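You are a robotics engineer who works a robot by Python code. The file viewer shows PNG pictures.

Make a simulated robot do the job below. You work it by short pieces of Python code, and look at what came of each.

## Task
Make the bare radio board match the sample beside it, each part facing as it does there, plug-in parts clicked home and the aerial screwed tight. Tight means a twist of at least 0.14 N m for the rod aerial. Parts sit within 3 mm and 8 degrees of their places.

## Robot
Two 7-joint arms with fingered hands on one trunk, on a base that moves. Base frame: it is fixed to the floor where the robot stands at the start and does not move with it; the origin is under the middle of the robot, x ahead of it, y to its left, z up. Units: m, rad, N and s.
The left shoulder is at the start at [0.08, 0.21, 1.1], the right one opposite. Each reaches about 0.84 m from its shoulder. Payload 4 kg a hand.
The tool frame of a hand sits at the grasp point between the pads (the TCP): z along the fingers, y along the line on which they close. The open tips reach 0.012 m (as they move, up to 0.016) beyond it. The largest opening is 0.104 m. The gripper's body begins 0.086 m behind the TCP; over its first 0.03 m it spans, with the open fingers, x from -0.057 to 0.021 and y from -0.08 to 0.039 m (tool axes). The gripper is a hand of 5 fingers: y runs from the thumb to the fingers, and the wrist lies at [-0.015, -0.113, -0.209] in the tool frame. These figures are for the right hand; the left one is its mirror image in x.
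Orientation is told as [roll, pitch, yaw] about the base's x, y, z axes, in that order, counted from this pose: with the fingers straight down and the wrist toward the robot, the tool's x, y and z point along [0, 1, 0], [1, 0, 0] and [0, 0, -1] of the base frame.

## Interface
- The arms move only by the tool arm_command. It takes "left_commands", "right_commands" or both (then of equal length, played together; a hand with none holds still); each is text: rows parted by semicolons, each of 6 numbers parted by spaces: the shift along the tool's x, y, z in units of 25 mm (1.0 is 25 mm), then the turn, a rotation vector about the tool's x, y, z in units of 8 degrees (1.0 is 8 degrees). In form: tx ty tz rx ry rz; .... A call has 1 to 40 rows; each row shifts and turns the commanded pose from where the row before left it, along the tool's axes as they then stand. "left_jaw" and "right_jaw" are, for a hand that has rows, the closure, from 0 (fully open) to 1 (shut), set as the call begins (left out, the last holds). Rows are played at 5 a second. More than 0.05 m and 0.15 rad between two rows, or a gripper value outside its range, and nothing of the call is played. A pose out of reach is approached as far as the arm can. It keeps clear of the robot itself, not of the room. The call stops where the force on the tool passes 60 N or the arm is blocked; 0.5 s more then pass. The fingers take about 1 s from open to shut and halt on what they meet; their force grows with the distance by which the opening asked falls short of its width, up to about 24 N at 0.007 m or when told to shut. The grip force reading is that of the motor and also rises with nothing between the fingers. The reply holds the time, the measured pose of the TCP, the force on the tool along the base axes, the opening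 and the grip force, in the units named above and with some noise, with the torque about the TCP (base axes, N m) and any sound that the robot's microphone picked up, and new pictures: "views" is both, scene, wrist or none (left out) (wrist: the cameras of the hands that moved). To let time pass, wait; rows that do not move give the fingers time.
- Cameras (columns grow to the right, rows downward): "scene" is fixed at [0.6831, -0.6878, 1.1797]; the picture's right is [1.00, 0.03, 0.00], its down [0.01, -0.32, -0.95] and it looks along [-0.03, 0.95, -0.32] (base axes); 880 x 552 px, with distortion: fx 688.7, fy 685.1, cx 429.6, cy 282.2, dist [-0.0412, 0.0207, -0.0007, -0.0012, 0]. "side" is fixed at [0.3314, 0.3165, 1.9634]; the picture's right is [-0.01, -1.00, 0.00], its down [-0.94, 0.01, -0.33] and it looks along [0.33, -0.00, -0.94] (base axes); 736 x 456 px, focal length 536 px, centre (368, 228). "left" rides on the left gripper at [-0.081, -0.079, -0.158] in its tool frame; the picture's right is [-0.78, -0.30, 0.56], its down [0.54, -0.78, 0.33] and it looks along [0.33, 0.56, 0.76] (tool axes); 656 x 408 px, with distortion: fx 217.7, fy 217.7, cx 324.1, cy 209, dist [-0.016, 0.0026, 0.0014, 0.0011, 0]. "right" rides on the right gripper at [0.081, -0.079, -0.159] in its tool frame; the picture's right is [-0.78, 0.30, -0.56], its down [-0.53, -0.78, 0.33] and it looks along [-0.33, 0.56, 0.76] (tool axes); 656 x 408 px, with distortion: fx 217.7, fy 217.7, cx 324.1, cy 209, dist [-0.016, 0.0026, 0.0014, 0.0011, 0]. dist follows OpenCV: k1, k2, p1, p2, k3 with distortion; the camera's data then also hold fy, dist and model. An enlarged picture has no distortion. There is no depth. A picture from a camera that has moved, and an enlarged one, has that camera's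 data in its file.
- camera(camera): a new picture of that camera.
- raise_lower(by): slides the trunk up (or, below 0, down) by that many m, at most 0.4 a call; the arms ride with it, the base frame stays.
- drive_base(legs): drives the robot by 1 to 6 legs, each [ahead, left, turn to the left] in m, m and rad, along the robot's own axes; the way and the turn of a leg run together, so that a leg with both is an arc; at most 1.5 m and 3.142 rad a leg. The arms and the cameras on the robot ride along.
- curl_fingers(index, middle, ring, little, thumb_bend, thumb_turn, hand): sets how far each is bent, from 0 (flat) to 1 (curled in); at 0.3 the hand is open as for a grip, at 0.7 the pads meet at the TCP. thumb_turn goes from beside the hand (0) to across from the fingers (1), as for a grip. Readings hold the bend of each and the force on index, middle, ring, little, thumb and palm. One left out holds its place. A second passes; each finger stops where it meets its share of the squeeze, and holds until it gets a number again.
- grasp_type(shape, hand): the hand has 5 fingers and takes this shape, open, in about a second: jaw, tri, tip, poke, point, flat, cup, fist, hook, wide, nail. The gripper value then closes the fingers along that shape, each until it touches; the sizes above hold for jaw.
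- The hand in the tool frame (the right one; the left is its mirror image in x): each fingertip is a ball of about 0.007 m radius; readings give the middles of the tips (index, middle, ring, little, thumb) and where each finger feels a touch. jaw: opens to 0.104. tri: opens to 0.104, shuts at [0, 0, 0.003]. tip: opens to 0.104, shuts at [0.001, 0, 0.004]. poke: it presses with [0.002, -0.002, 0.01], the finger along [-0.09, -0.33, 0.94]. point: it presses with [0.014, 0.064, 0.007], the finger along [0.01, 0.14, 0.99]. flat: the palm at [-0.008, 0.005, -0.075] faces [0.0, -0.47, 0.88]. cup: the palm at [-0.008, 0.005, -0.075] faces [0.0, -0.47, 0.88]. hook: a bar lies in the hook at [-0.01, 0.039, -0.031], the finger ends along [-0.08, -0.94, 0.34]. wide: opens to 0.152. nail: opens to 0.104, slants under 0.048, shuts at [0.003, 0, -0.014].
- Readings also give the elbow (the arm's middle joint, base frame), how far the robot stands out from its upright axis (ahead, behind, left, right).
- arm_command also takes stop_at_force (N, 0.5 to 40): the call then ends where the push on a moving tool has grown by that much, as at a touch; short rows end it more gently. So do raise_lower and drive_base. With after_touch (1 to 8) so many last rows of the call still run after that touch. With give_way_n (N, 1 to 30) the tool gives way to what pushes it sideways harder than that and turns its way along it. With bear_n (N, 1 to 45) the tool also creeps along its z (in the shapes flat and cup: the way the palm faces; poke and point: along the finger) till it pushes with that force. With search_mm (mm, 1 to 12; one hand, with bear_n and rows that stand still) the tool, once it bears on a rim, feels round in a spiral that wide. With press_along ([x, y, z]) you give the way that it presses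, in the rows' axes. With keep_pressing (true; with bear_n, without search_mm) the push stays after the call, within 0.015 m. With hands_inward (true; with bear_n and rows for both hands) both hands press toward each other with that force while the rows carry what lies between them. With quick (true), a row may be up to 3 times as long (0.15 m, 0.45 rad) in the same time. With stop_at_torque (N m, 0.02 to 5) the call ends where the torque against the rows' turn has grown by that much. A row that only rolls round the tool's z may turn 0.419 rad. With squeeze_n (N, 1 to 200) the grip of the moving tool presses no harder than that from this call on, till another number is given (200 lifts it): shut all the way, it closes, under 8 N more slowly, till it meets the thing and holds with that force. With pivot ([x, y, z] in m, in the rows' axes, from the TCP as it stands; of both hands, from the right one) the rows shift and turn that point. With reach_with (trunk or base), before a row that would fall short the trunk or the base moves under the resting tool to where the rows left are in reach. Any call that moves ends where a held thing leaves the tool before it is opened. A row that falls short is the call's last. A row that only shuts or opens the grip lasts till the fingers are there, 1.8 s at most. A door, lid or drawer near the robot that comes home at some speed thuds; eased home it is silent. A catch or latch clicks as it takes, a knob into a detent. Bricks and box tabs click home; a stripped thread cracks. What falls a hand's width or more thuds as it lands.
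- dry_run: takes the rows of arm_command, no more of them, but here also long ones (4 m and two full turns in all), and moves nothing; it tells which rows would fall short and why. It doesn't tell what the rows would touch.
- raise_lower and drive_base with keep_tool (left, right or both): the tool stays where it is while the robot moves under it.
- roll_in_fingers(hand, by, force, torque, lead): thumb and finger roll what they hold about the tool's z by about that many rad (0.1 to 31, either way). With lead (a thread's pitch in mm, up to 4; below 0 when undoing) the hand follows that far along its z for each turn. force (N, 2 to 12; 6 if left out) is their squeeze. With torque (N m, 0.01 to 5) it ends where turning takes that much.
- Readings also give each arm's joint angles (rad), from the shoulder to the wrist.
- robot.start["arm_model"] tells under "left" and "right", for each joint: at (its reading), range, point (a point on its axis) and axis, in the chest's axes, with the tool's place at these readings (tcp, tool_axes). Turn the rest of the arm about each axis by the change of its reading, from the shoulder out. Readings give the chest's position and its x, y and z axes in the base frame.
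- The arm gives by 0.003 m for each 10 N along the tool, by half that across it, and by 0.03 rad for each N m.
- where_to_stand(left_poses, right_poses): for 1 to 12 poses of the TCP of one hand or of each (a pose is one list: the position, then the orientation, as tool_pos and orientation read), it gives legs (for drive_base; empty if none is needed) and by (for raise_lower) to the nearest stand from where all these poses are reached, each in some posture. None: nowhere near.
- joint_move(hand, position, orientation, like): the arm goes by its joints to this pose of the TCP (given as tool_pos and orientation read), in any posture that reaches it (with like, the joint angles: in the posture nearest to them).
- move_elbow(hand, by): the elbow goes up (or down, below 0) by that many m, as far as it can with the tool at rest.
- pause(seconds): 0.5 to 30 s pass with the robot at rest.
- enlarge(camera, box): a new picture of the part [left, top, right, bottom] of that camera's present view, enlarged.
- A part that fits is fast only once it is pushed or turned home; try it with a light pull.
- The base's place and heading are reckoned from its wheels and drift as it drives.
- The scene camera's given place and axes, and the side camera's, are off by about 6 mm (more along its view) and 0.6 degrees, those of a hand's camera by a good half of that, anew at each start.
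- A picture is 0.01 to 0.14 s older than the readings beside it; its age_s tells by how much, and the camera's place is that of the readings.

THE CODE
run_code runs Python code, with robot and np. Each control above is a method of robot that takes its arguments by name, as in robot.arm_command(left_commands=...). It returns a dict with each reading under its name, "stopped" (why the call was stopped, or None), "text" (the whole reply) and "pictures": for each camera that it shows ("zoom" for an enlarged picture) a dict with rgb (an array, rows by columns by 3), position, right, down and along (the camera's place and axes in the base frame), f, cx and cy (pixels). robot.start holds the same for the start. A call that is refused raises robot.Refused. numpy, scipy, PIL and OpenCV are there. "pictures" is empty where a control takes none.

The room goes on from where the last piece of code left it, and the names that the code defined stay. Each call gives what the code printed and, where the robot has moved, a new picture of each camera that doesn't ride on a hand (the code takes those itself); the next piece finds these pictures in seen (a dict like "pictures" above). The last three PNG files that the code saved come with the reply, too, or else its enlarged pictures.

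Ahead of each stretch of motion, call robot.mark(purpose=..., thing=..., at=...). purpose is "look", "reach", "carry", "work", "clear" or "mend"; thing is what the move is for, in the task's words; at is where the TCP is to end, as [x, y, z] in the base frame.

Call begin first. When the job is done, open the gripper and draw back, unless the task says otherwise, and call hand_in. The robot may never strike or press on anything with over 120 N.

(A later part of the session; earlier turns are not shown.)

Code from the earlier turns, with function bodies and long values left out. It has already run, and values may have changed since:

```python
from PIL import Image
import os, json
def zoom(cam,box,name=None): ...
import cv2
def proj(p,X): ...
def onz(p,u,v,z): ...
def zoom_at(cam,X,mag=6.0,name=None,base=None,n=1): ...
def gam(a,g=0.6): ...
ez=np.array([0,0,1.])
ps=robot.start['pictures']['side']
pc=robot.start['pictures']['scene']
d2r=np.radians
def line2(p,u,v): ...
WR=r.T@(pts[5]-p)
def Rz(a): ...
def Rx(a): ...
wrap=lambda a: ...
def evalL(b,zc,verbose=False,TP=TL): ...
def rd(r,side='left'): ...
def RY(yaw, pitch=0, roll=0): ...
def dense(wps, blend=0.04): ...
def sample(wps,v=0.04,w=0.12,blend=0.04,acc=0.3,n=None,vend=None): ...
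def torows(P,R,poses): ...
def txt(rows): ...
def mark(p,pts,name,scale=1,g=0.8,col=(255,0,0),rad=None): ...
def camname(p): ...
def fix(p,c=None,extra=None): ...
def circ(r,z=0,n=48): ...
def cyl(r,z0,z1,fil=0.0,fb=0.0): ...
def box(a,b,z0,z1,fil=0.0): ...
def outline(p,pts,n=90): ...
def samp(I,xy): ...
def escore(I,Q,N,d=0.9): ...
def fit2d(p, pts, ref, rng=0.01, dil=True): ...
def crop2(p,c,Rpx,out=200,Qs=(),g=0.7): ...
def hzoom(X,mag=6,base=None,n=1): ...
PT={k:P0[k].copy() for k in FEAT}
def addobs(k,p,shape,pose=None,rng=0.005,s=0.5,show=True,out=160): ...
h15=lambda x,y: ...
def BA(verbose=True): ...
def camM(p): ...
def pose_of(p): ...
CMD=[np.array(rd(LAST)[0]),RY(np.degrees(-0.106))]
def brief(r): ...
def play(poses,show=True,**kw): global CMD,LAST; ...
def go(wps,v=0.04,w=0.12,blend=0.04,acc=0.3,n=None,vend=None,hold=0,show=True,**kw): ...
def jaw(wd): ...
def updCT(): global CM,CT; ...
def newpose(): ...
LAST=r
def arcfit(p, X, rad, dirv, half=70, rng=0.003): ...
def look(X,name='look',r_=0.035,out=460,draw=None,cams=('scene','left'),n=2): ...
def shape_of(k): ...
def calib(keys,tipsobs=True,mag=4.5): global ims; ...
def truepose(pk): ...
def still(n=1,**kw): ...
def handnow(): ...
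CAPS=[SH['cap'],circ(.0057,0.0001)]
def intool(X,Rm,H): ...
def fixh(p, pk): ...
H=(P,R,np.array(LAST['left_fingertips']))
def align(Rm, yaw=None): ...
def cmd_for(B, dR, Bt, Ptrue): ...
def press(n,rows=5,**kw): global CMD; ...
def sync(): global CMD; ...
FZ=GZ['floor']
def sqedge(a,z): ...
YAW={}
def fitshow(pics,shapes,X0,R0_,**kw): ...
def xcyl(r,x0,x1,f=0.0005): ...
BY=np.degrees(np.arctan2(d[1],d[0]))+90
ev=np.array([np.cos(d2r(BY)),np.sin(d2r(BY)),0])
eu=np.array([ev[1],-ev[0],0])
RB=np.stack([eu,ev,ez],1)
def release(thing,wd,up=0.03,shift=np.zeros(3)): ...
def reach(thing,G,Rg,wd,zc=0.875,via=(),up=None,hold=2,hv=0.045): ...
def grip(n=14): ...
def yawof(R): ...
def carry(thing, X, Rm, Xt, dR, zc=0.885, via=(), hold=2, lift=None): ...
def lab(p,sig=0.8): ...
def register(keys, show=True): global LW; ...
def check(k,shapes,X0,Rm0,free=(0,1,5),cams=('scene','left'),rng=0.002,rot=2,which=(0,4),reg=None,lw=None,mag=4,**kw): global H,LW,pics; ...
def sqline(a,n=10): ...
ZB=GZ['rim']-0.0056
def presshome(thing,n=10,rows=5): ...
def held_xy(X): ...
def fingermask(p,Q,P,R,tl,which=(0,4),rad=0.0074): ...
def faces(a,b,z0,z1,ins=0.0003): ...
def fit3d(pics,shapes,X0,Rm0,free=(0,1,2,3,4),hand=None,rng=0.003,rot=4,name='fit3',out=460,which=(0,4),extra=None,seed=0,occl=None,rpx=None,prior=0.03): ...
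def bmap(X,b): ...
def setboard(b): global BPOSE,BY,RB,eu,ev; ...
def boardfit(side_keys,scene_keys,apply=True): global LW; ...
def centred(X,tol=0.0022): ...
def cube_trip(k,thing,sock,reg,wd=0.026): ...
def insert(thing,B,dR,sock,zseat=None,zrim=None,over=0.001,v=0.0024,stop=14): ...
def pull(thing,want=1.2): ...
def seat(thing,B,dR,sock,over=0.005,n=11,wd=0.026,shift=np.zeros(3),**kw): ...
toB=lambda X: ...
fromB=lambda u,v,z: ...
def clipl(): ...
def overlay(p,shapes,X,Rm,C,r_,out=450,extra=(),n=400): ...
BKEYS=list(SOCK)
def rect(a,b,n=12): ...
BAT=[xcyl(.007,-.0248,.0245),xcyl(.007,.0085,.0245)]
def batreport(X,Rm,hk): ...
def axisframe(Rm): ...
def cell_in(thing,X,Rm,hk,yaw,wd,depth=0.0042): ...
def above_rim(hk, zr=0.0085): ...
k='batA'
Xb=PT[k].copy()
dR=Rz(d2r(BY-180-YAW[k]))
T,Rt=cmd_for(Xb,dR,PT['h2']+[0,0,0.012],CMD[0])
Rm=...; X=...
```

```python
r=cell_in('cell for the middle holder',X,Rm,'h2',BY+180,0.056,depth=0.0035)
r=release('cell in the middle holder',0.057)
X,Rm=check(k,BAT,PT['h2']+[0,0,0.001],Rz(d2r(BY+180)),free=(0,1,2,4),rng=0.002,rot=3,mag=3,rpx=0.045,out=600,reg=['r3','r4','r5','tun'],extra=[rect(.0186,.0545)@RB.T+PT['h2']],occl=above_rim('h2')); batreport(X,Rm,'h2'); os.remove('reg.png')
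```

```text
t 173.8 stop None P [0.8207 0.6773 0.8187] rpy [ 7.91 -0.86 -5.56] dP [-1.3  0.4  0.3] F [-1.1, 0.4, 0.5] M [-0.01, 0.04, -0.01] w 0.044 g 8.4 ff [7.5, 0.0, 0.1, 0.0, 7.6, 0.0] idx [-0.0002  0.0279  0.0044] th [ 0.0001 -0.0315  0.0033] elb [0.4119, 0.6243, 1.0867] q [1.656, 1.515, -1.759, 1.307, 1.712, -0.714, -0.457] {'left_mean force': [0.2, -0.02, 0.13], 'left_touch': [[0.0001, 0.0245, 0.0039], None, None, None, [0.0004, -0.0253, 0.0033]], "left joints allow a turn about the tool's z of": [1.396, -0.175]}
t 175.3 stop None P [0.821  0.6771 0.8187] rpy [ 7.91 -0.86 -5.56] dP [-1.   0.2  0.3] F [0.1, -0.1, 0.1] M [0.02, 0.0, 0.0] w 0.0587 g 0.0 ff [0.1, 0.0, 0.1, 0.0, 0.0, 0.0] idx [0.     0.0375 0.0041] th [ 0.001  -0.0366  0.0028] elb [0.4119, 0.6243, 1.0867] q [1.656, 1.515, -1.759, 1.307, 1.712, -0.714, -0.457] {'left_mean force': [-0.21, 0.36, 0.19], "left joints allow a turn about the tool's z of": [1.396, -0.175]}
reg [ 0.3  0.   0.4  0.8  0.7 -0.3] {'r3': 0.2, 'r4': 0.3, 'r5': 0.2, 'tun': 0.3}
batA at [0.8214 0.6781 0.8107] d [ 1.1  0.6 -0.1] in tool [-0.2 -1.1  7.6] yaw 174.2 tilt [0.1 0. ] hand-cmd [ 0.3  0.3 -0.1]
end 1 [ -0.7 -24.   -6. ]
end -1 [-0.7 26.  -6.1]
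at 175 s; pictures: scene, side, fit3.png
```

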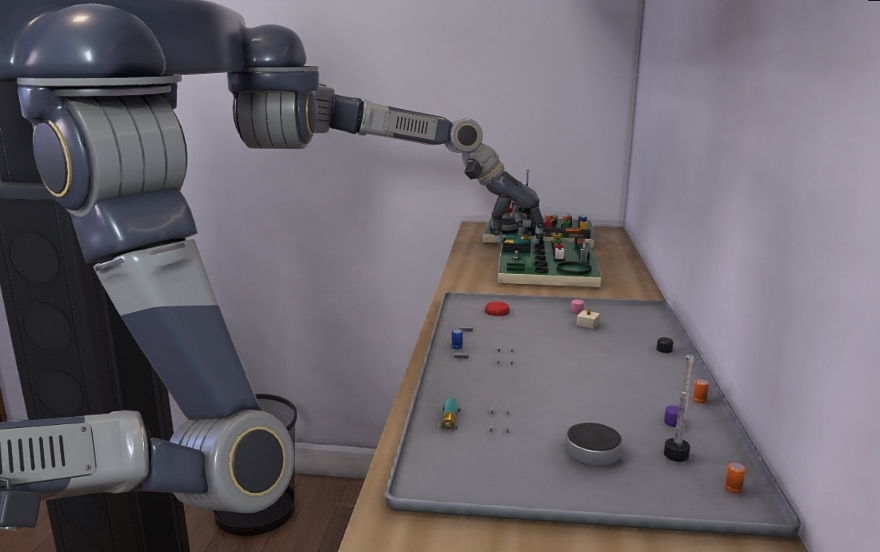

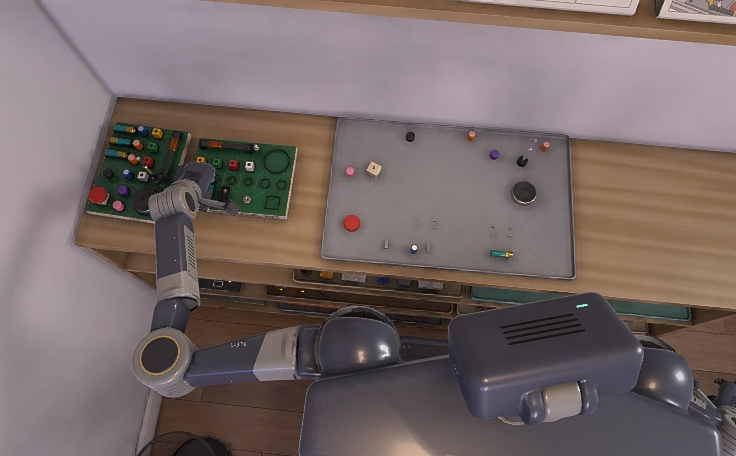

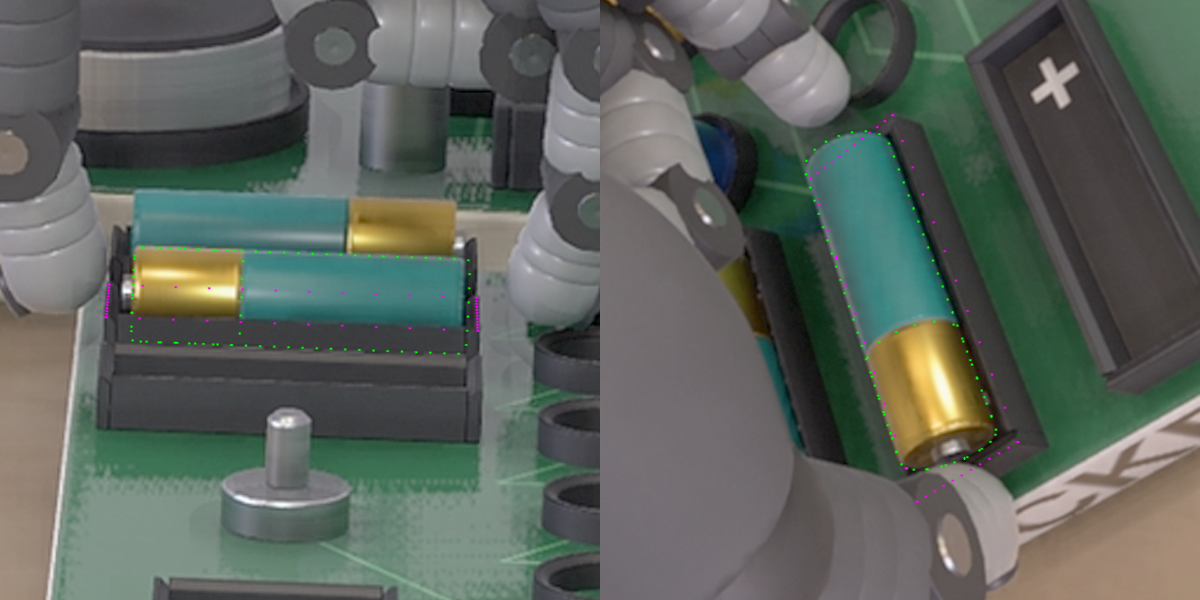

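```python
robot.mark(purpose='clear',thing='cell in the middle holder',at=list(CMD[0]+[0,0,0.025]))
r=go([(CMD[0]+[0,0,0.025],CMD[1])],v=0.02,acc=0.5,show=False)
k='batC'; G=np.r_[PT[k][:2],FZ+0.0131]
r=reach('cell for the right holder',G,RY(YAW[k]+90),0.026)
X,Rm=check(k,BAT,PT[k],Rz(d2r(YAW[k])),free=(0,1,5),rng=0.001,rot=1,mag=3,rpx=0.04,name='fit2',out=300); centred(X,0.003)
if np.linalg.norm(X-PT[k])>0.0015: raise RuntimeError('moved?')
r=grip(10)
if not 0.004<r['left_width']<0.015: raise RuntimeError('grip')
Xb=PT[k].copy(); Xb[:2]=held_xy(Xb)[:2]
X,Rm=carry('cell for the right holder',Xb,Rz(d2r(YAW[k])),PT['h3']+[0,0,0.012],Rz(d2r(BY-YAW[k])),zc=0.875)
boardfit(BKEYS,BKEYS)
X,Rm=check(k,BAT,X,Rm,free=(0,1,2,4,5),rng=0.003,rot=3,mag=3,rpx=0.042,out=600,reg=['r3','r4','r5'],extra=[rect(.0186,.0545)@RB.T+PT['h3']]); batreport(X,Rm,'h3')
```

```text
t 182.1 stop None P [0.6852 0.002  0.7967] rpy [ 0.23 -0.06 -5.27] dP [ 2.7 -0.  -0.8] F [0.2, -0.4, 0.1] M [0.02, -0.04, -0.02] w 0.0256 g 0.0 ff [0.3, 0.0, 0.0, 0.0, 0.0, 0.1] idx [-0.0007  0.0206  0.004 ] th [-0.0002 -0.021   0.0025] elb [0.7199, 0.2813, 1.0596] q [-0.099, 1.417, -1.796, 1.792, 0.771, -1.642, 1.977] {'left_mean force': [-0.16, 0.2, -0.07], 'left_touch': [[-0.0025, 0.0224, 0.0124], None, None, None, None], "left joints allow a turn about the tool's z of": [1.222, -1.396]}
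batC at [0.6825 0.0022 0.7918] d [0.  0.2 0. ] in tool [-0.3 -0.8  4.1] yaw -95.4 tilt [0. 0.] hand-cmd [ 0.8  0.5 -1.7]
t 183.0 stop None P [0.685  0.0019 0.7971] rpy [ 0.17 -0.06 -5.27] dP [ 2.5 -0.1 -0.4] F [0.7, -0.3, 2.1] M [0.0, -0.04, 0.03] w 0.0087 g 5.5 ff [2.1, 0.0, 0.1, 0.0, 0.6, 0.0] idx [-0.0008  0.0113  0.005 ] th [ 0.0006 -0.0159  0.0032] elb [0.7199, 0.2813, 1.0596] q [-0.099, 1.419, -1.796, 1.792, 0.771, -1.642, 1.977] {'left_mean force': [-0.03, -0.2, 1.1], 'left_touch': [[-0.0033, 0.0104, 0.0101], None, None, None, [-0.0003, -0.0077, 0.0049]], "left joints allow a turn about the tool's z of": [1.222, -1.396]}
t 188.8 stop None P [0.818  0.6463 0.8281] rpy [ 0.17  0.06 84.28] dP [1.  0.3 0.6] F [0.1, -1.1, -1.3] M [-0.02, 0.03, -0.03] w 0.0086 g 10.1 ff [8.3, 0.0, 0.0, 0.0, 8.3, 0.0] idx [-0.0006  0.0115  0.0037] th [ 0.0004 -0.0125  0.0035] elb [0.5096, 0.6155, 1.1139] q [1.328, 1.593, -1.824, 1.436, 0.979, -1.436, 1.803] {'left_mean force': [0.14, 0.04, -0.27], 'left_touch': [[-0.0013, 0.0075, 0.0051], None, None, None, [-0.0006, -0.0071, 0.0038]], "left joints allow a turn about the tool's z of": [2.967, -1.571]}
board [-0.39 -0.16] mm 0.17 deg [('si', 'r6', 0.94, 0.1), ('si', 'tun', 0.93, 0.1), ('sc', 'r2', 0.95, 0.0), ('sc', 'r3', 0.95, 0.0), ('sc', 'r4', 0.97, 0.1), ('sc', 'r5', 0.98, 0.1), ('sc', 'r6', 0.98, 0.1), ('sc', 'spkS', 0.99, 0.0), ('sc', 'tun', 0.96, 0.1), ('sc', 'h3', 0.84, 0.4)]
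reg [ 0.1  0.2 -0.  -0.8 -0.8 -0.2] {'r3': 0.4, 'r4': 0.4, 'r5': 0.3}
batC at [0.8172 0.6467 0.8224] d [0.4 3.  0.6] in tool [ 0.1 -0.8  5. ] yaw -5.6 tilt [0.5 0. ] hand-cmd [ 0.5  1.5 -0.1]
end 1 [-3.1 25.   5.4]
end -1 [ -2.9 -25.    5.9]
at 189 s; pictures: scene, side, fit2.png, reg.png, fit3.png
```

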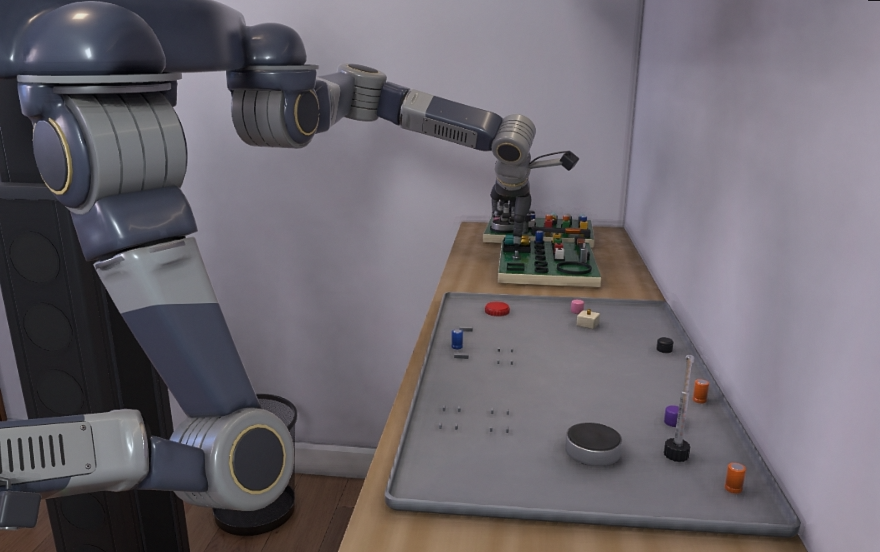

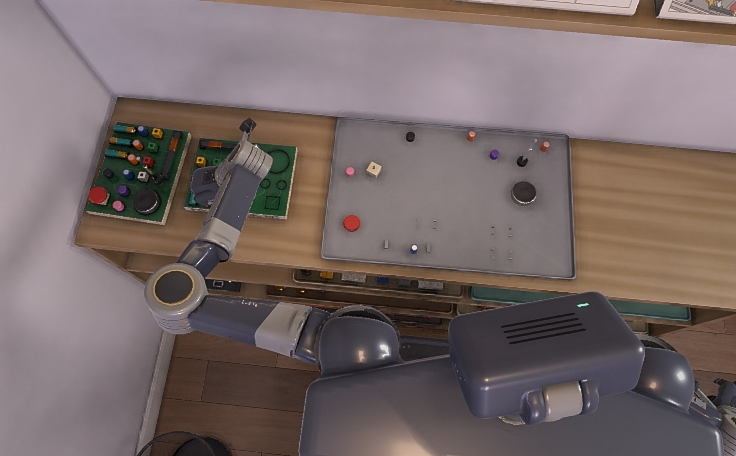

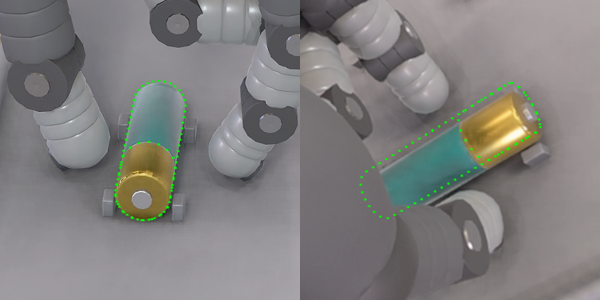

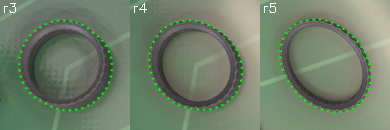

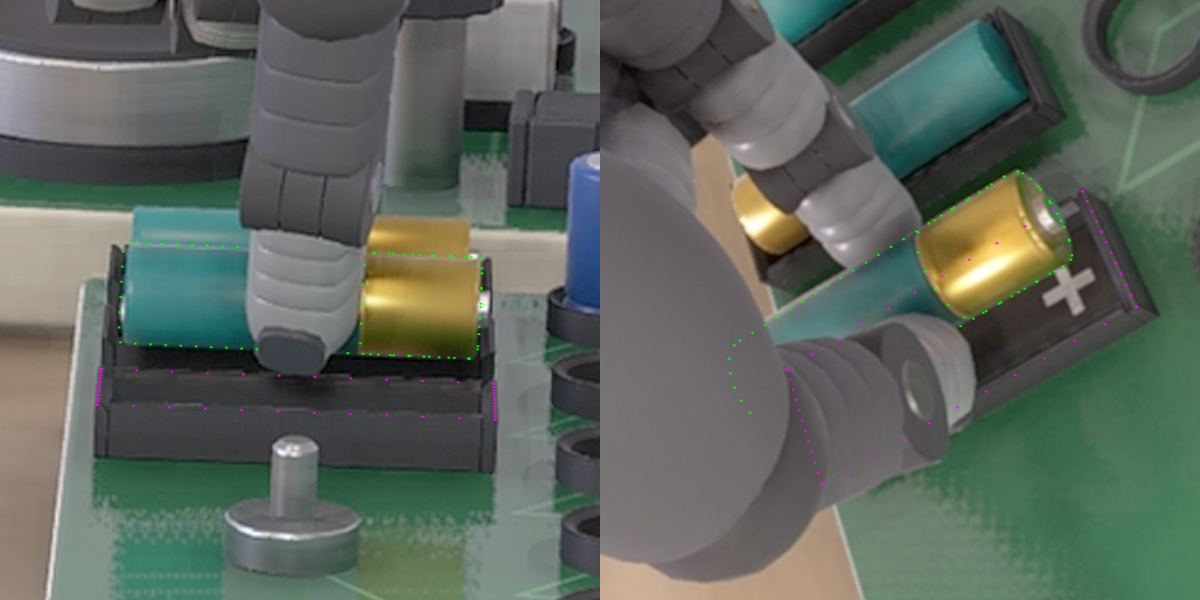

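```python
def grip(n=14):
    r=still(3,left_jaw=1.0,squeeze_n=n)
    for i in range(2):
        ff=r['left_finger forces']
        if ff[4]>0.7*n: break
        r=still(2)
    return r
r=insert('cell for the right holder',X-[0,0,0.007],align(axisframe(Rm),BY),PT['h3']-0.0004*eu-0.0007*ev,zseat=PT['h3'][2]-0.0036,over=0,v=0.002,stop=6)
r=release('cell in the right holder',0.018)
X,Rm=check(k,BAT,PT['h3']+[0,0,0.001],Rz(d2r(BY)),free=(0,1,2,4),rng=0.002,rot=3,mag=3,rpx=0.045,out=600,reg=['r3','r4','r5'],extra=[rect(.0186,.0545)@RB.T+PT['h3']],occl=above_rim('h3')); batreport(X,Rm,'h3'); os.remove('reg.png')
```

```text
t 190.5 stop None P [0.8167 0.6446 0.8197] rpy [-0.29 -0.06 84.34] dP [0.8 1.1 1.4] F [0.5, 0.0, -0.3] M [0.02, 0.02, 0.0] w 0.0086 g 10.5 ff [8.3, 0.0, 0.1, 0.0, 9.0, 0.0] idx [-0.0006  0.0115  0.0037] th [ 0.0004 -0.0125  0.0035] elb [0.5093, 0.6152, 1.1057] q [1.335, 1.574, -1.834, 1.447, 0.956, -1.426, 1.822] {'left_mean force': [-0.04, -0.02, 0.23], 'left_touch': [[-0.001, 0.0076, 0.0047], None, None, None, [0.0007, -0.007, 0.0034]], "left joints allow a turn about the tool's z of": [2.967, -1.745]}
t 191.8 stop None P [0.8167 0.6445 0.8196] rpy [-0.29 -0.06 84.34] dP [0.8 1.  1.3] F [0.1, -0.2, 0.5] M [0.02, 0.01, 0.02] w 0.017 g 0.0 ff [0.0, 0.1, 0.0, 0.1, 0.1, 0.0] idx [0.0005 0.0152 0.0045] th [-0.0004 -0.0158  0.0035] elb [0.5093, 0.6152, 1.1057] q [1.335, 1.574, -1.834, 1.447, 0.956, -1.426, 1.822] {'left_mean force': [-0.05, -0.06, 0.15], "left joints allow a turn about the tool's z of": [2.967, -1.745]}
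reg [ 0.2  0.2 -0.1 -0.6  0.  -1.2] {'r3': 0.3, 'r4': 0.8, 'r5': 0.8}
batC at [0.8155 0.6439 0.8109] d [-1.4  0.3  0.1] in tool [ 0.3 -1.6  7.4] yaw -5.8 tilt [0.3 0. ] hand-cmd [-0.1  2.   0. ]
end 1 [-0.1 23.5 -6. ]
end -1 [ -0.1 -26.5  -5.7]
at 192 s; pictures: scene, side, fit3.png
```

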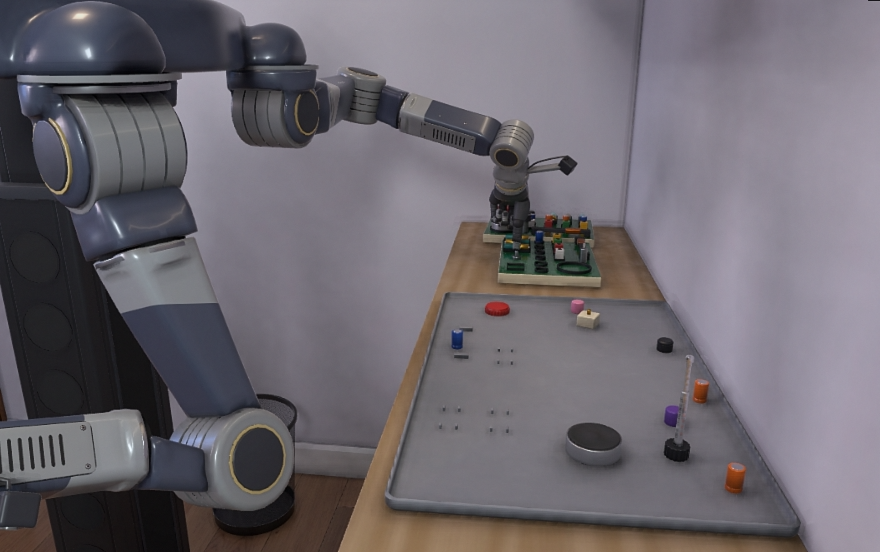

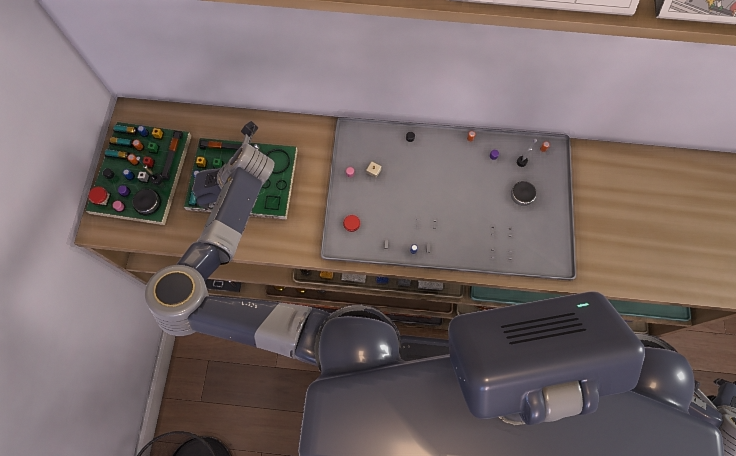

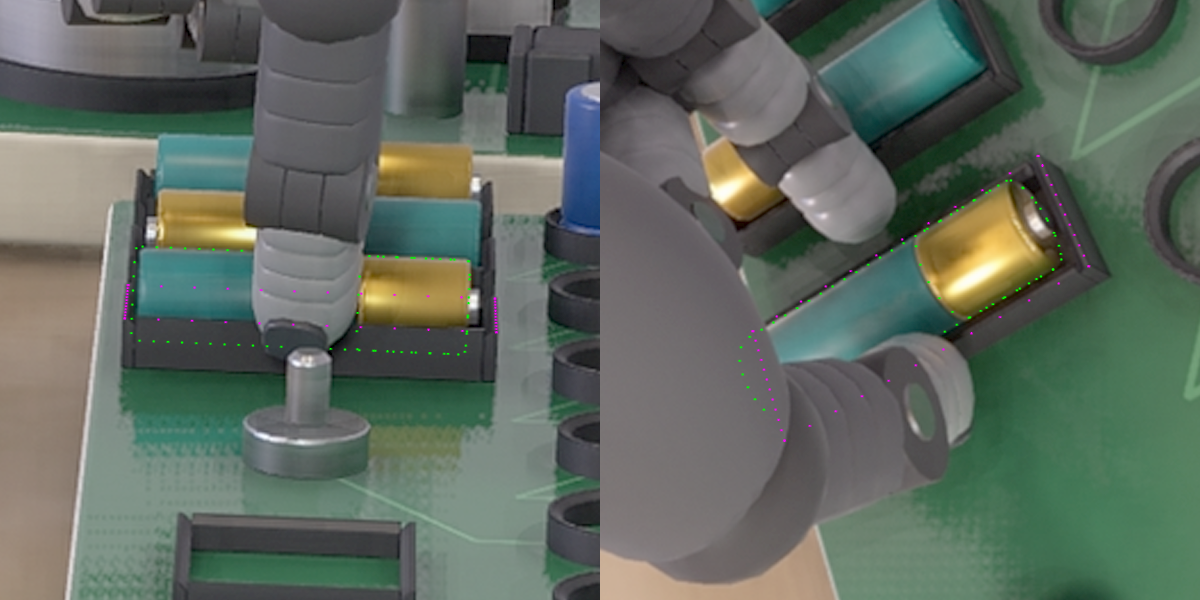

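```python
w1f=fix(zoom('side',[20,0,220,124])); w2f=fix(zoom('scene',[520,110,760,260])); w3f=fix(zoom('scene',[640,280,880,552]))
cs=[]
for s in [(62,0),(200,176),(345,359)]:
  for t in [(417,0),(400,200),(384,400)]:
    o1,d1=line2(w1f,*s);o2,d2=line2(w2f,*t); kk=np.linalg.solve(np.stack([d1,-d2],1),o2-o1); cs.append(o1+kk[0]*d1)
WC=np.mean(cs,0); ZT=ZB-0.020
e=[onz(w3f,735,547,ZT),onz(w3f,416,0,ZT),onz(w2f,378,429,ZT)]; print(WC,e)
dv=e[2]-e[0]; wa=np.arctan2(dv[1],dv[0])-np.pi/2; WN=np.array([np.cos(wa),np.sin(wa),0]); print(np.degrees(wa),[(np.r_[WC,0]-x)@WN for x in e])
WD=min(np.r_[WC,0]@WN,e[0]@WN+0.003)
for k in('or1','or2','black','purple'): print(k,PT[k],round((WD-PT[k]@WN)*1000,1))
# aerial
AER=[cyl(.013,0,.016,.0005,.0005),cyl(.0042,.016,.076),cyl(.003,.076,.110),cyl(.0038,.108,.114,.001)]
pa=zoom_at('scene',[0.912,-0.066,0.84],4.5,n=2,base=fix(pc)); pas=zoom_at('side',[0.912,-0.066,0.83],6,n=2,base=fix(ps))
Xa,_=fit3d([pa,pas],AER,np.array([0.9125,-0.066,FZ]),np.eye(3),free=(0,1),rng=0.003,out=700,rpx=0.07); PT['aerial']=Xa; print(Xa)
```

```text
[1.1118 0.9621] [array([ 0.9889, -0.2112,  0.7818]), array([1.0648, 0.528 , 0.7818]), array([1.1054, 0.9387, 0.7818])]
-5.782964151417836 [np.float64(0.004066649874363018), np.float64(0.003032186517551695), np.float64(0.004066649874362898)]
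or1 [0.9828 0.0524 0.8104] 35.6
or2 [ 0.9541 -0.1265  0.8104] 46.2
black [0.9843 0.2015 0.8008] 49.2
purple [ 0.9343 -0.0016  0.8029] 78.5
[ 0.9175 -0.0684  0.7844]
at 192 s; pictures: fit3.png
```

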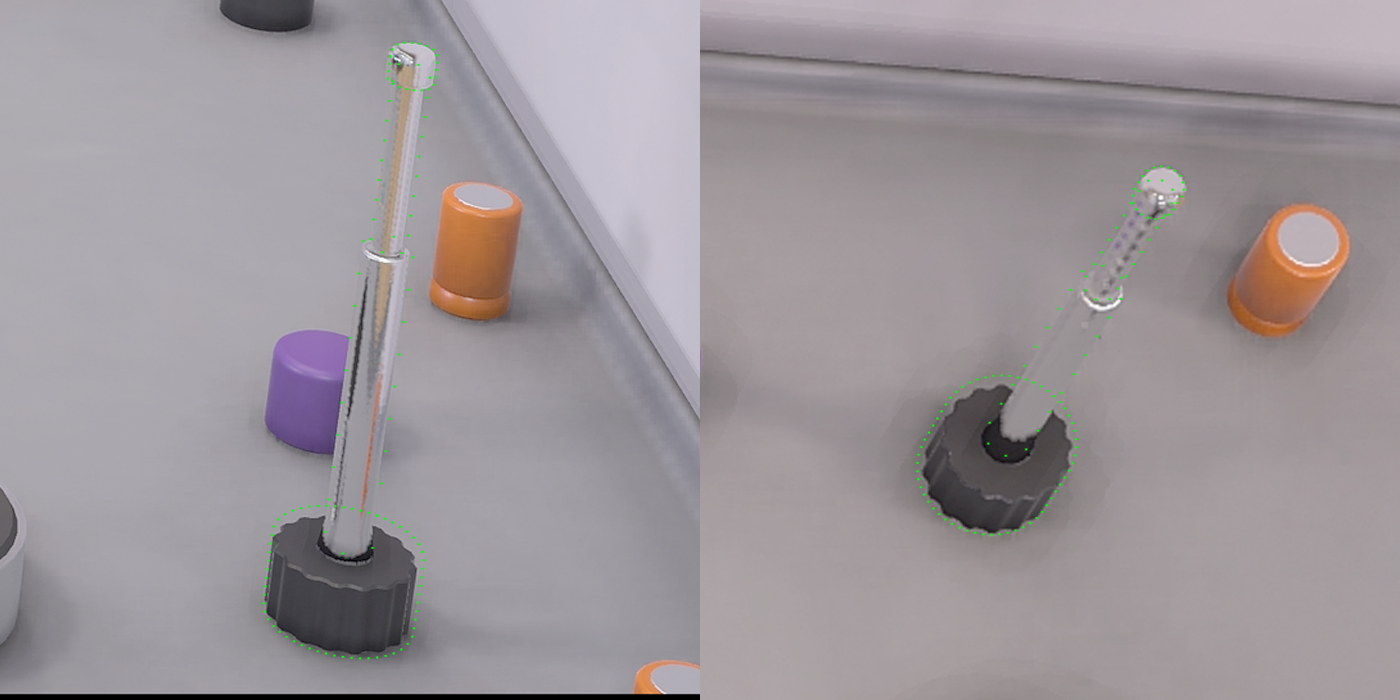

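```python
PT['aerial']=np.array([0.9171,-0.0686,FZ])
def handballs(wd=22):
    e=(wd-22)/2
    B_=[(0,18+e,4,7),(-2,28+.85*e,-7,8),(-4,33+.7*e,-19,8),(-6,37+.55*e,-31,8.5),(-10,35+.3*e,-55,9),(-13,33,-80,11),
    (7,33,-85,10),(8,34,-58,9),(8,34,-30,8),(8.6,9,-28,8),(8.6,-3,-46,7),(27,28,-88,10),(26,29,-62,9),(25,30,-38,8),(25,5,-36,8),(47,22,-90,11),(45,22,-70,8),(42,22,-50,8),(39,2,-47,7),
    (0,-19-e,3,7.7),(0,-28-.85*e,-14,9),(0,-32-.7*e,-32,10),(0,-35-.5*e,-50,12),(-2,-28-.25*e,-72,16),(-5,-25,-95,15),(15,-62,-140,40),(15,-113,-209,52),(-81,-79,-165,24),(-50,-80,-165,12)]
    B_+=[(x,y,z,14) for x in(-9,9,27,44) for y,z in((10,-89),(-15,-103),(-40,-115))]
    return np.array(B_)/1000
def clearance(P,R,wd=22,aerial=None,named=False):
    B_=handballs(wd); C=B_[:,:3]@R.T+P; w=WD-C@WN-B_[:,3]; o=[round(w.min()*1000,1)]
    if aerial is not None:
        d=C-aerial; zz=np.clip(d[:,2],0,0.114); dd=np.linalg.norm(d-np.outer(zz,ez),axis=1)-B_[:,3]-np.where(zz<0.02,0.012,0.004); o.append(round(dd.min()*1000,1))
        if named: o.append(B_[dd.argmin()]*1000)
    if named: o.append(B_[w.argmin()]*1000)
    return o
def shoulder_d(P,R): return round(float(np.linalg.norm(P+R@(WR*[-1,1,1])-np.array([0.4235,0.323,1.10]))),3)
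P,R=rd(LAST); B_=handballs(17); C=B_[:,:3]@R.T+P
ims=[]
for p in (fix(zoom_at('scene',P+[0,0,0.09],4,base=fix(pc))),):
    im=gam(cv2.resize(p['rgb'],None,fx=1.5,fy=1.5),0.7).copy()
    for c,b in zip(C,B_): q=proj(p,c)[0]*1.5; cv2.circle(im,(int(q[0]),int(q[1])),int(1.5*b[3]*p['f']/np.linalg.norm(c-p['position'])),(0,255,0),1)
    Image.fromarray(im).save('f1.png')
for k,opts in {'or1':[(44,0,15),(44,0,20),(54,0,20),(39,3,20)],'or2':[(-55,0,-25),(-55,0,-20),(-45,0,-25),(-65,0,-20),(-65,0,-25)]}.items():
    for yaw,pi_,ro in opts:
        Rg=RY(yaw,pi_,ro); G=PT[k]+[0,0,-0.007]-Rg@[0,0,0.0035]
        print(k,(yaw,pi_,ro),clearance(G,Rg,23,PT['aerial'],True),min(clearance(G+[0,0,z],Rg,23,PT['aerial'])[1] for z in np.arange(0,0.13,0.01)),shoulder_d(G,Rg))
```

```text
or1 (44, 0, 15) [np.float64(5.5), np.float64(75.2), array([ -81.,  -79., -165.,   24.]), array([ -6.   ,  37.275, -31.   ,   8.5  ])] 75.2 0.532
or1 (44, 0, 20) [np.float64(7.8), np.float64(79.4), array([ -81.,  -79., -165.,   24.]), array([ -6.   ,  37.275, -31.   ,   8.5  ])] 79.4 0.517
or1 (54, 0, 20) [np.float64(13.7), np.float64(71.5), array([  15.,  -62., -140.,   40.]), array([ -6.   ,  37.275, -31.   ,   8.5  ])] 71.5 0.535
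or1 (39, 3, 20) [np.float64(6.3), np.float64(72.8), array([ -81.,  -79., -165.,   24.]), array([ -6.   ,  37.275, -31.   ,   8.5  ])] 72.8 0.508
or2 (-55, 0, -25) [np.float64(12.1), np.float64(21.2), array([  15.,  -62., -140.,   40.]), array([ 42.,  22., -50.,   8.])] 21.2 0.576
or2 (-55, 0, -20) [np.float64(7.8), np.float64(15.1), array([  15.,  -62., -140.,   40.]), array([ 42.,  22., -50.,   8.])] 15.1 0.579
or2 (-45, 0, -25) [np.float64(11.4), np.float64(30.1), array([  44.,  -40., -115.,   14.]), array([ 42.,  22., -50.,   8.])] 30.1 0.588
or2 (-65, 0, -20) [np.float64(8.8), np.float64(8.2), array([  15.,  -62., -140.,   40.]), array([ 42.,  22., -50.,   8.])] 8.2 0.575
or2 (-65, 0, -25) [np.float64(13.7), np.float64(12.5), array([  15.,  -62., -140.,   40.]), array([ 42.,  22., -50.,   8.])] 12.5 0.569
at 192 s; pictures: f1.png
```

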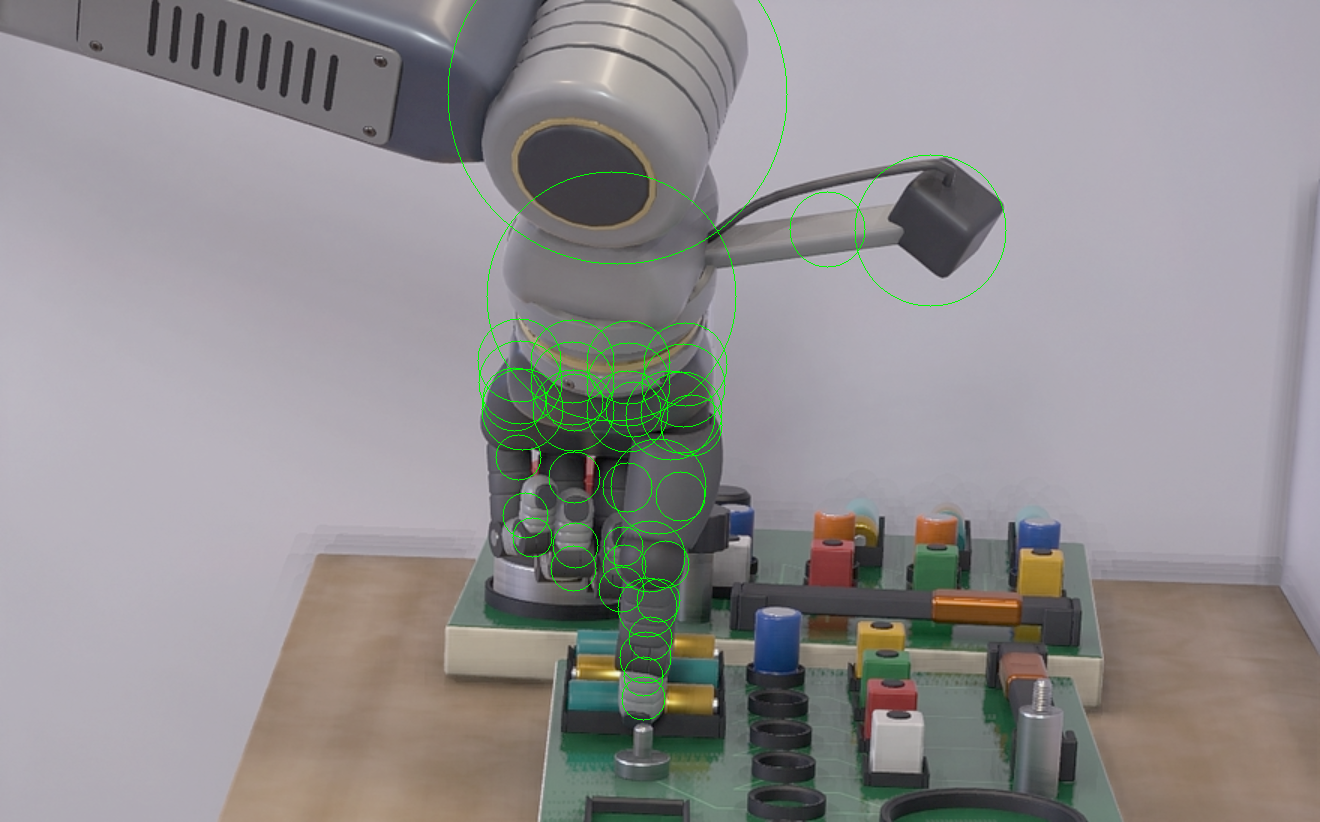

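```python
def handballs(wd=22):
    e=(wd-22)/2
    B_=[(0,18+e,4,7),(-3,28+.85*e,-7,8),(-5,33+.7*e,-19,8),(-8,37+.55*e,-31,9),(-11,35+.3*e,-55,9),(-13,33,-80,11),
    (7,33,-85,10),(8,34,-58,9),(8,34,-30,8.5),(8.6,9,-28,8),(8.6,-3,-46,7),(27,28,-88,10),(28,28,-62,9),(29,28,-37,8.5),(27,5,-36,8),(47,22,-90,11),(50,22,-66,8),(51,22,-43,8),(45,3,-43,7),
    (0,-19-e,3,7.7),(-1,-28-.85*e,-14,9),(-3,-32-.7*e,-32,10),(-6,-35-.5*e,-50,13),(-8,-28-.25*e,-72,16),(-8,-25,-95,15),(15,-62,-140,38),(15,-113,-209,50),(-86,-79,-167,20),(-50,-80,-165,10)]
    B_+=[(x,y,z,14) for x in(-9,9,27,44) for y,z in((10,-89),(-15,-103))]+[(x,-40,-115,14) for x in(-5,15,35)]
    return np.array(B_)/1000
def pathclear(poses,wd,aerial):
    c=np.array([clearance(p,r_,wd,aerial) for p,r_ in poses]); return c.min(0),c.argmin(0)
k='or2'; Rg=RY(-52,0,-30); G=PT[k]+[0,0,-0.0075]-Rg@[0,0,0.0035]
print(clearance(G,Rg,23,PT['aerial'],True),shoulder_d(G,Rg))
w=[tuple(CMD),(np.r_[CMD[0][:2],0.88],CMD[1]),(np.array([0.86,0.12,0.945]),RY(-25,0,-15)),(np.r_[G[:2],0.94],Rg),(G+[0,0,0.03],Rg)]
poses=sample(w,0.046,0.135,[0.03,0.1,0.03],0.25,None,0.15); poses+=[poses[-1]]*2
dn=sample(w,0.005,0.02,[0.03,0.1,0.03],1)
print(len(poses),pathclear(dn,23,PT['aerial']),len(dn)); print(robot.dry_run(left_commands=txt(torows(*CMD,poses+[(G,Rg)])))['text'][:200])
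```

```text
[np.float64(7.9), np.float64(29.6), array([  0. , -19.5,   3. ,   7.7]), array([ 51.,  22., -43.,   8.])] 0.579
30 (array([ 7.9, 28.5]), array([172, 159])) 188
every row is in reach
left fingertips at the last pose, as now bent (base frame): [[0.965, -0.138, 0.802], [0.937, -0.134, 0.853], [0.942, -0.125, 0.869], [0.948, -0.121, 0.879], [0.944, -0.112, 0.803
at 192 s; pictures: scene, side
```

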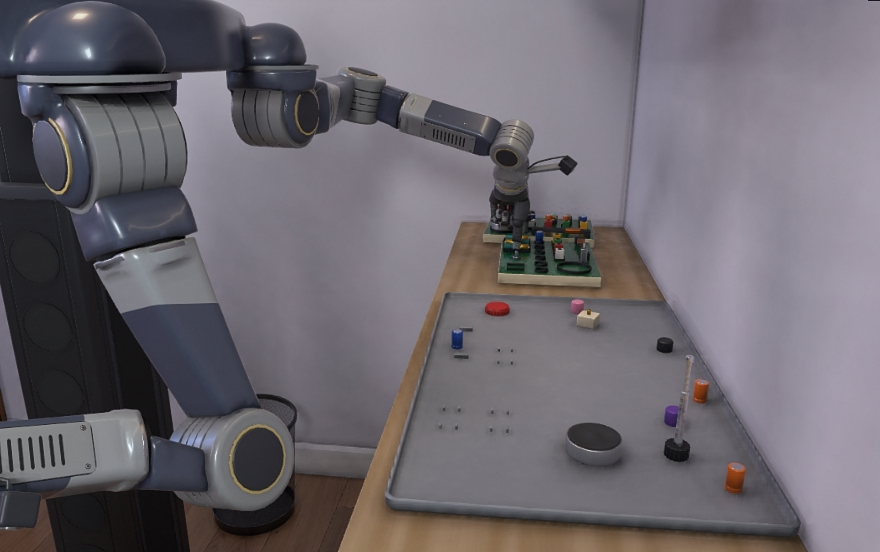

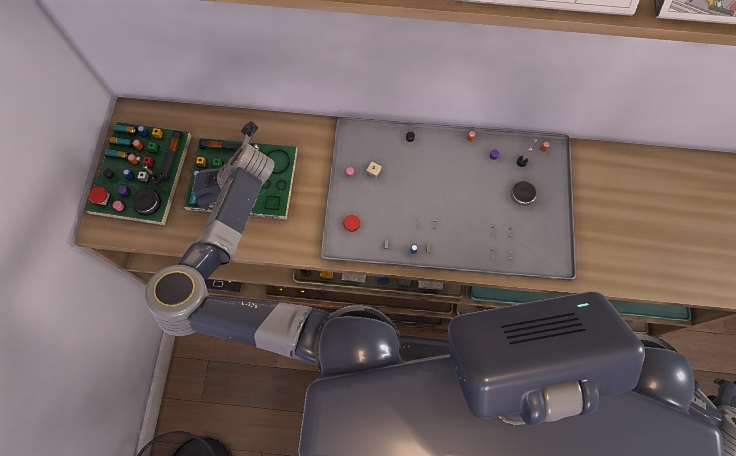

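```python
robot.mark(purpose='reach',thing='orange capacitor',at=list(G))
r=play(poses,left_jaw=jaw(0.024))
X,Rm=check(k,CAPS,PT[k],np.eye(3),free=(0,1),rng=0.002,rpx=0.05,out=500)
a=zoom_at('scene',G+[-0.01,0,0.06],2.6,base=fix(pc),name='f1')
```

```text
t 198.6 stop None P [ 0.9547 -0.1271  0.834 ] rpy [ 29.91   0.17 -51.91] dP [ 2.   0.5 -1.9] F [0.1, 0.0, -0.5] M [-0.01, -0.01, -0.02] w 0.0226 g 0.0 ff [0.0, 0.0, 0.1, 0.1, 0.0, 0.0] idx [-0.0004  0.0189  0.0044] th [ 0.0005 -0.0203  0.0036] elb [0.6843, 0.1785, 1.0754] q [-0.476, 1.473, -1.723, 0.489, 0.974, -0.89, 0.284] {'left_mean force': [-0.14, 0.13, -0.2], "left joints allow a turn about the tool's z of": [0.524, -0.698]}
or2 at [ 0.9543 -0.1257  0.8104] d [0.3 0.7 0. ] in tool [-11.3   0.5  21.3] yaw 0.0 tilt [0. 0.] hand-cmd [ 0.8  1.6 -1.4]
at 199 s; pictures: scene, side, fit3.png, f1.png
```

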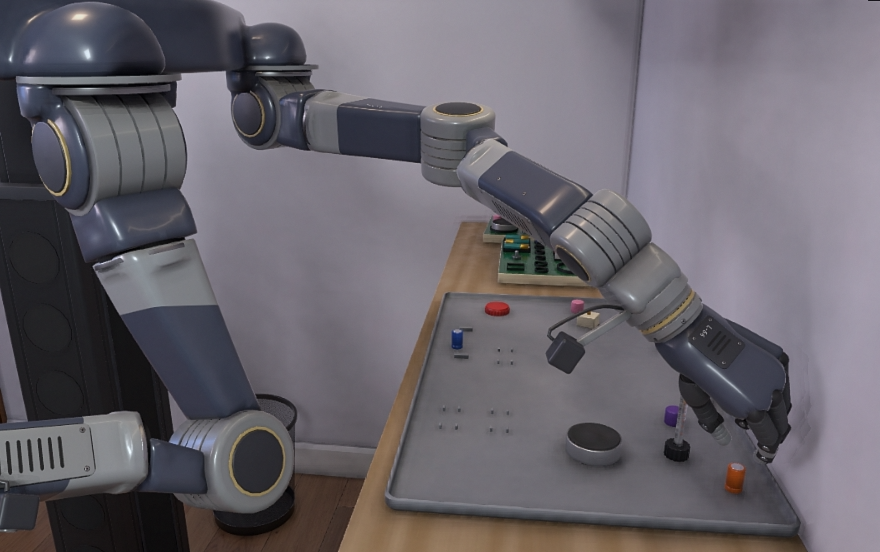

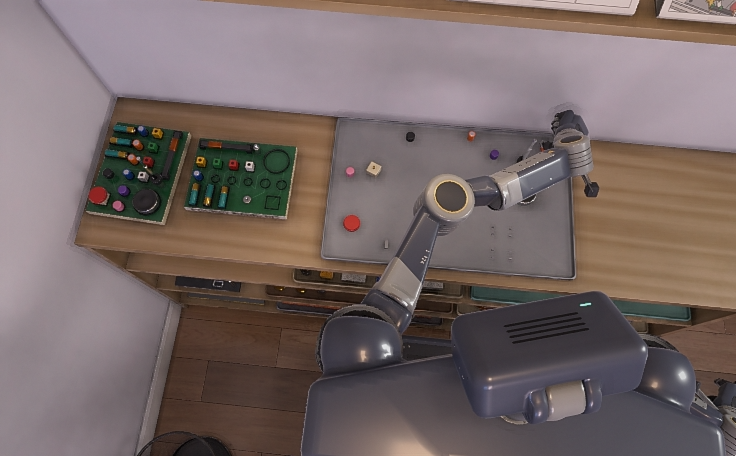

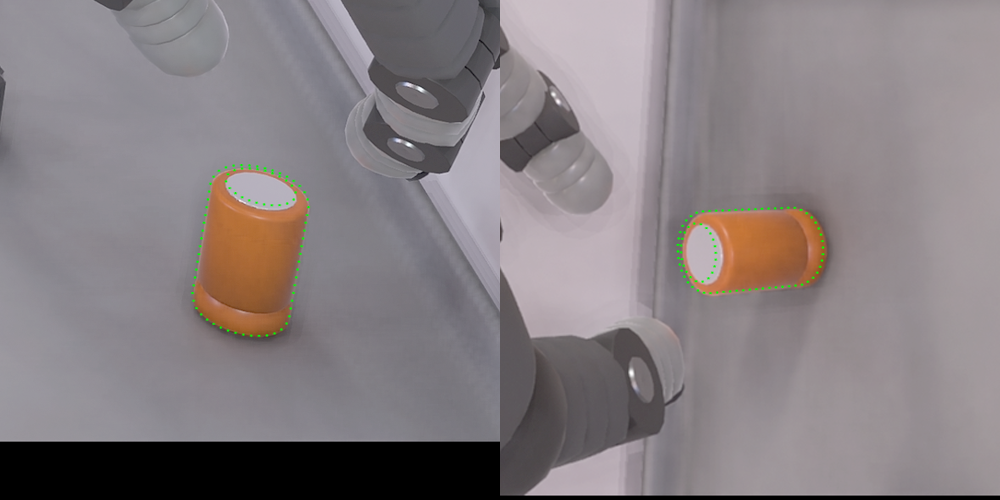

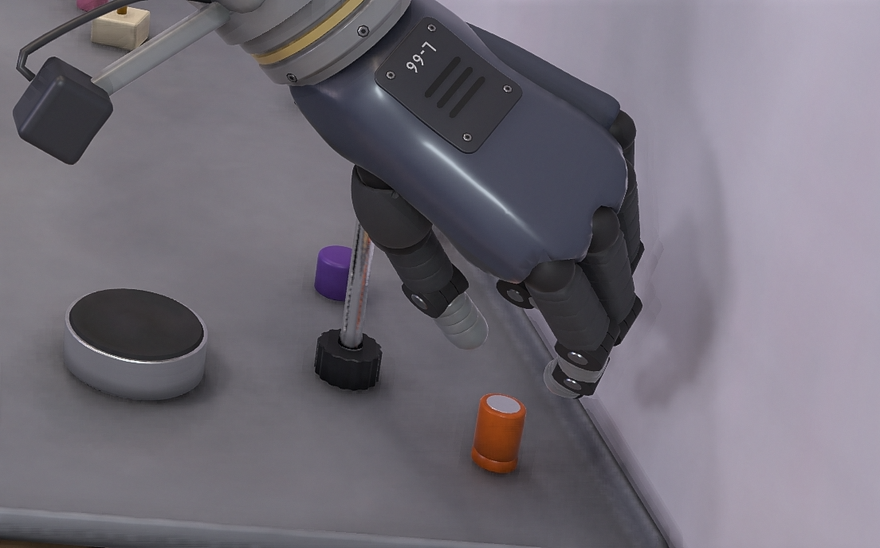

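```python
G2=G+np.array([-0.0011,-0.0003,0.0014])
r=go([(G2,Rg)],v=0.012,acc=0.4,vend=0.3,hold=1)
X,Rm=check(k,CAPS,PT[k],np.eye(3),free=(0,1),rng=0.002,rpx=0.035,out=400,name='fit2')
o=H[1].T@(X+[0,0,-0.0075]-H[0]); print('pinch point in tool',o*1000)
if abs(o[0])<0.002 and abs(o[1])<0.003:
    r=grip(10)
    X,Rm=check(k,CAPS,X,Rm,free=(0,1,2,3,4),rng=0.002,rot=3,rpx=0.035,out=400)
```

```text
t 200.1 stop None P [ 0.9537 -0.1265  0.8072] rpy [ 29.91   0.17 -51.91] dP [ 2.1  1.4 -0.1] F [-0.5, 0.1, -0.3] M [0.04, 0.03, 0.03] w 0.0226 g 0.0 ff [0.1, 0.1, 0.0, 0.0, 0.0, 0.0] idx [-0.0004  0.0189  0.0044] th [ 0.0005 -0.0203  0.0036] elb [0.6808, 0.176, 1.0611] q [-0.494, 1.421, -1.726, 0.45, 0.942, -0.846, 0.307] {"left joints allow a turn about the tool's z of": [0.349, -0.698]}
or2 at [ 0.9546 -0.1253  0.8104] d [0.5 1.1 0. ] in tool [ 4.   1.6 -3.5] yaw 0.0 tilt [0. 0.] hand-cmd [ 0.6  2.7 -2. ]
pinch point in tool [0.3023 1.6274 3.006 ]
t 201.8 stop None P [ 0.9535 -0.1266  0.8071] rpy [ 29.91   0.17 -51.91] dP [ 1.9  1.3 -0.2] F [0.7, -0.6, -0.1] M [0.01, 0.0, 0.0] w 0.0109 g 10.0 ff [9.7, 0.1, 0.0, 0.0, 9.7, 0.1] idx [-0.0013  0.0119  0.0036] th [-0.0004 -0.0135  0.0021] elb [0.6808, 0.176, 1.0611] q [-0.494, 1.421, -1.726, 0.452, 0.942, -0.846, 0.307] {'left_mean force': [-0.14, 0.04, 0.1], 'left_touch': [[0.0002, 0.0082, 0.0045], None, None, None, [0.0002, -0.008, 0.0031]], "left joints allow a turn about the tool's z of": [0.349, -0.698]}
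or2 at [ 0.9542 -0.1246  0.8092] d [-0.4  0.7 -1.2] in tool [ 3.7  0.8 -2.4] yaw 0.0 tilt [ 0.5 -2.4] hand-cmd [ 0.5  2.6 -2. ]
at 202 s; pictures: scene, side, fit2.png, fit3.png
```

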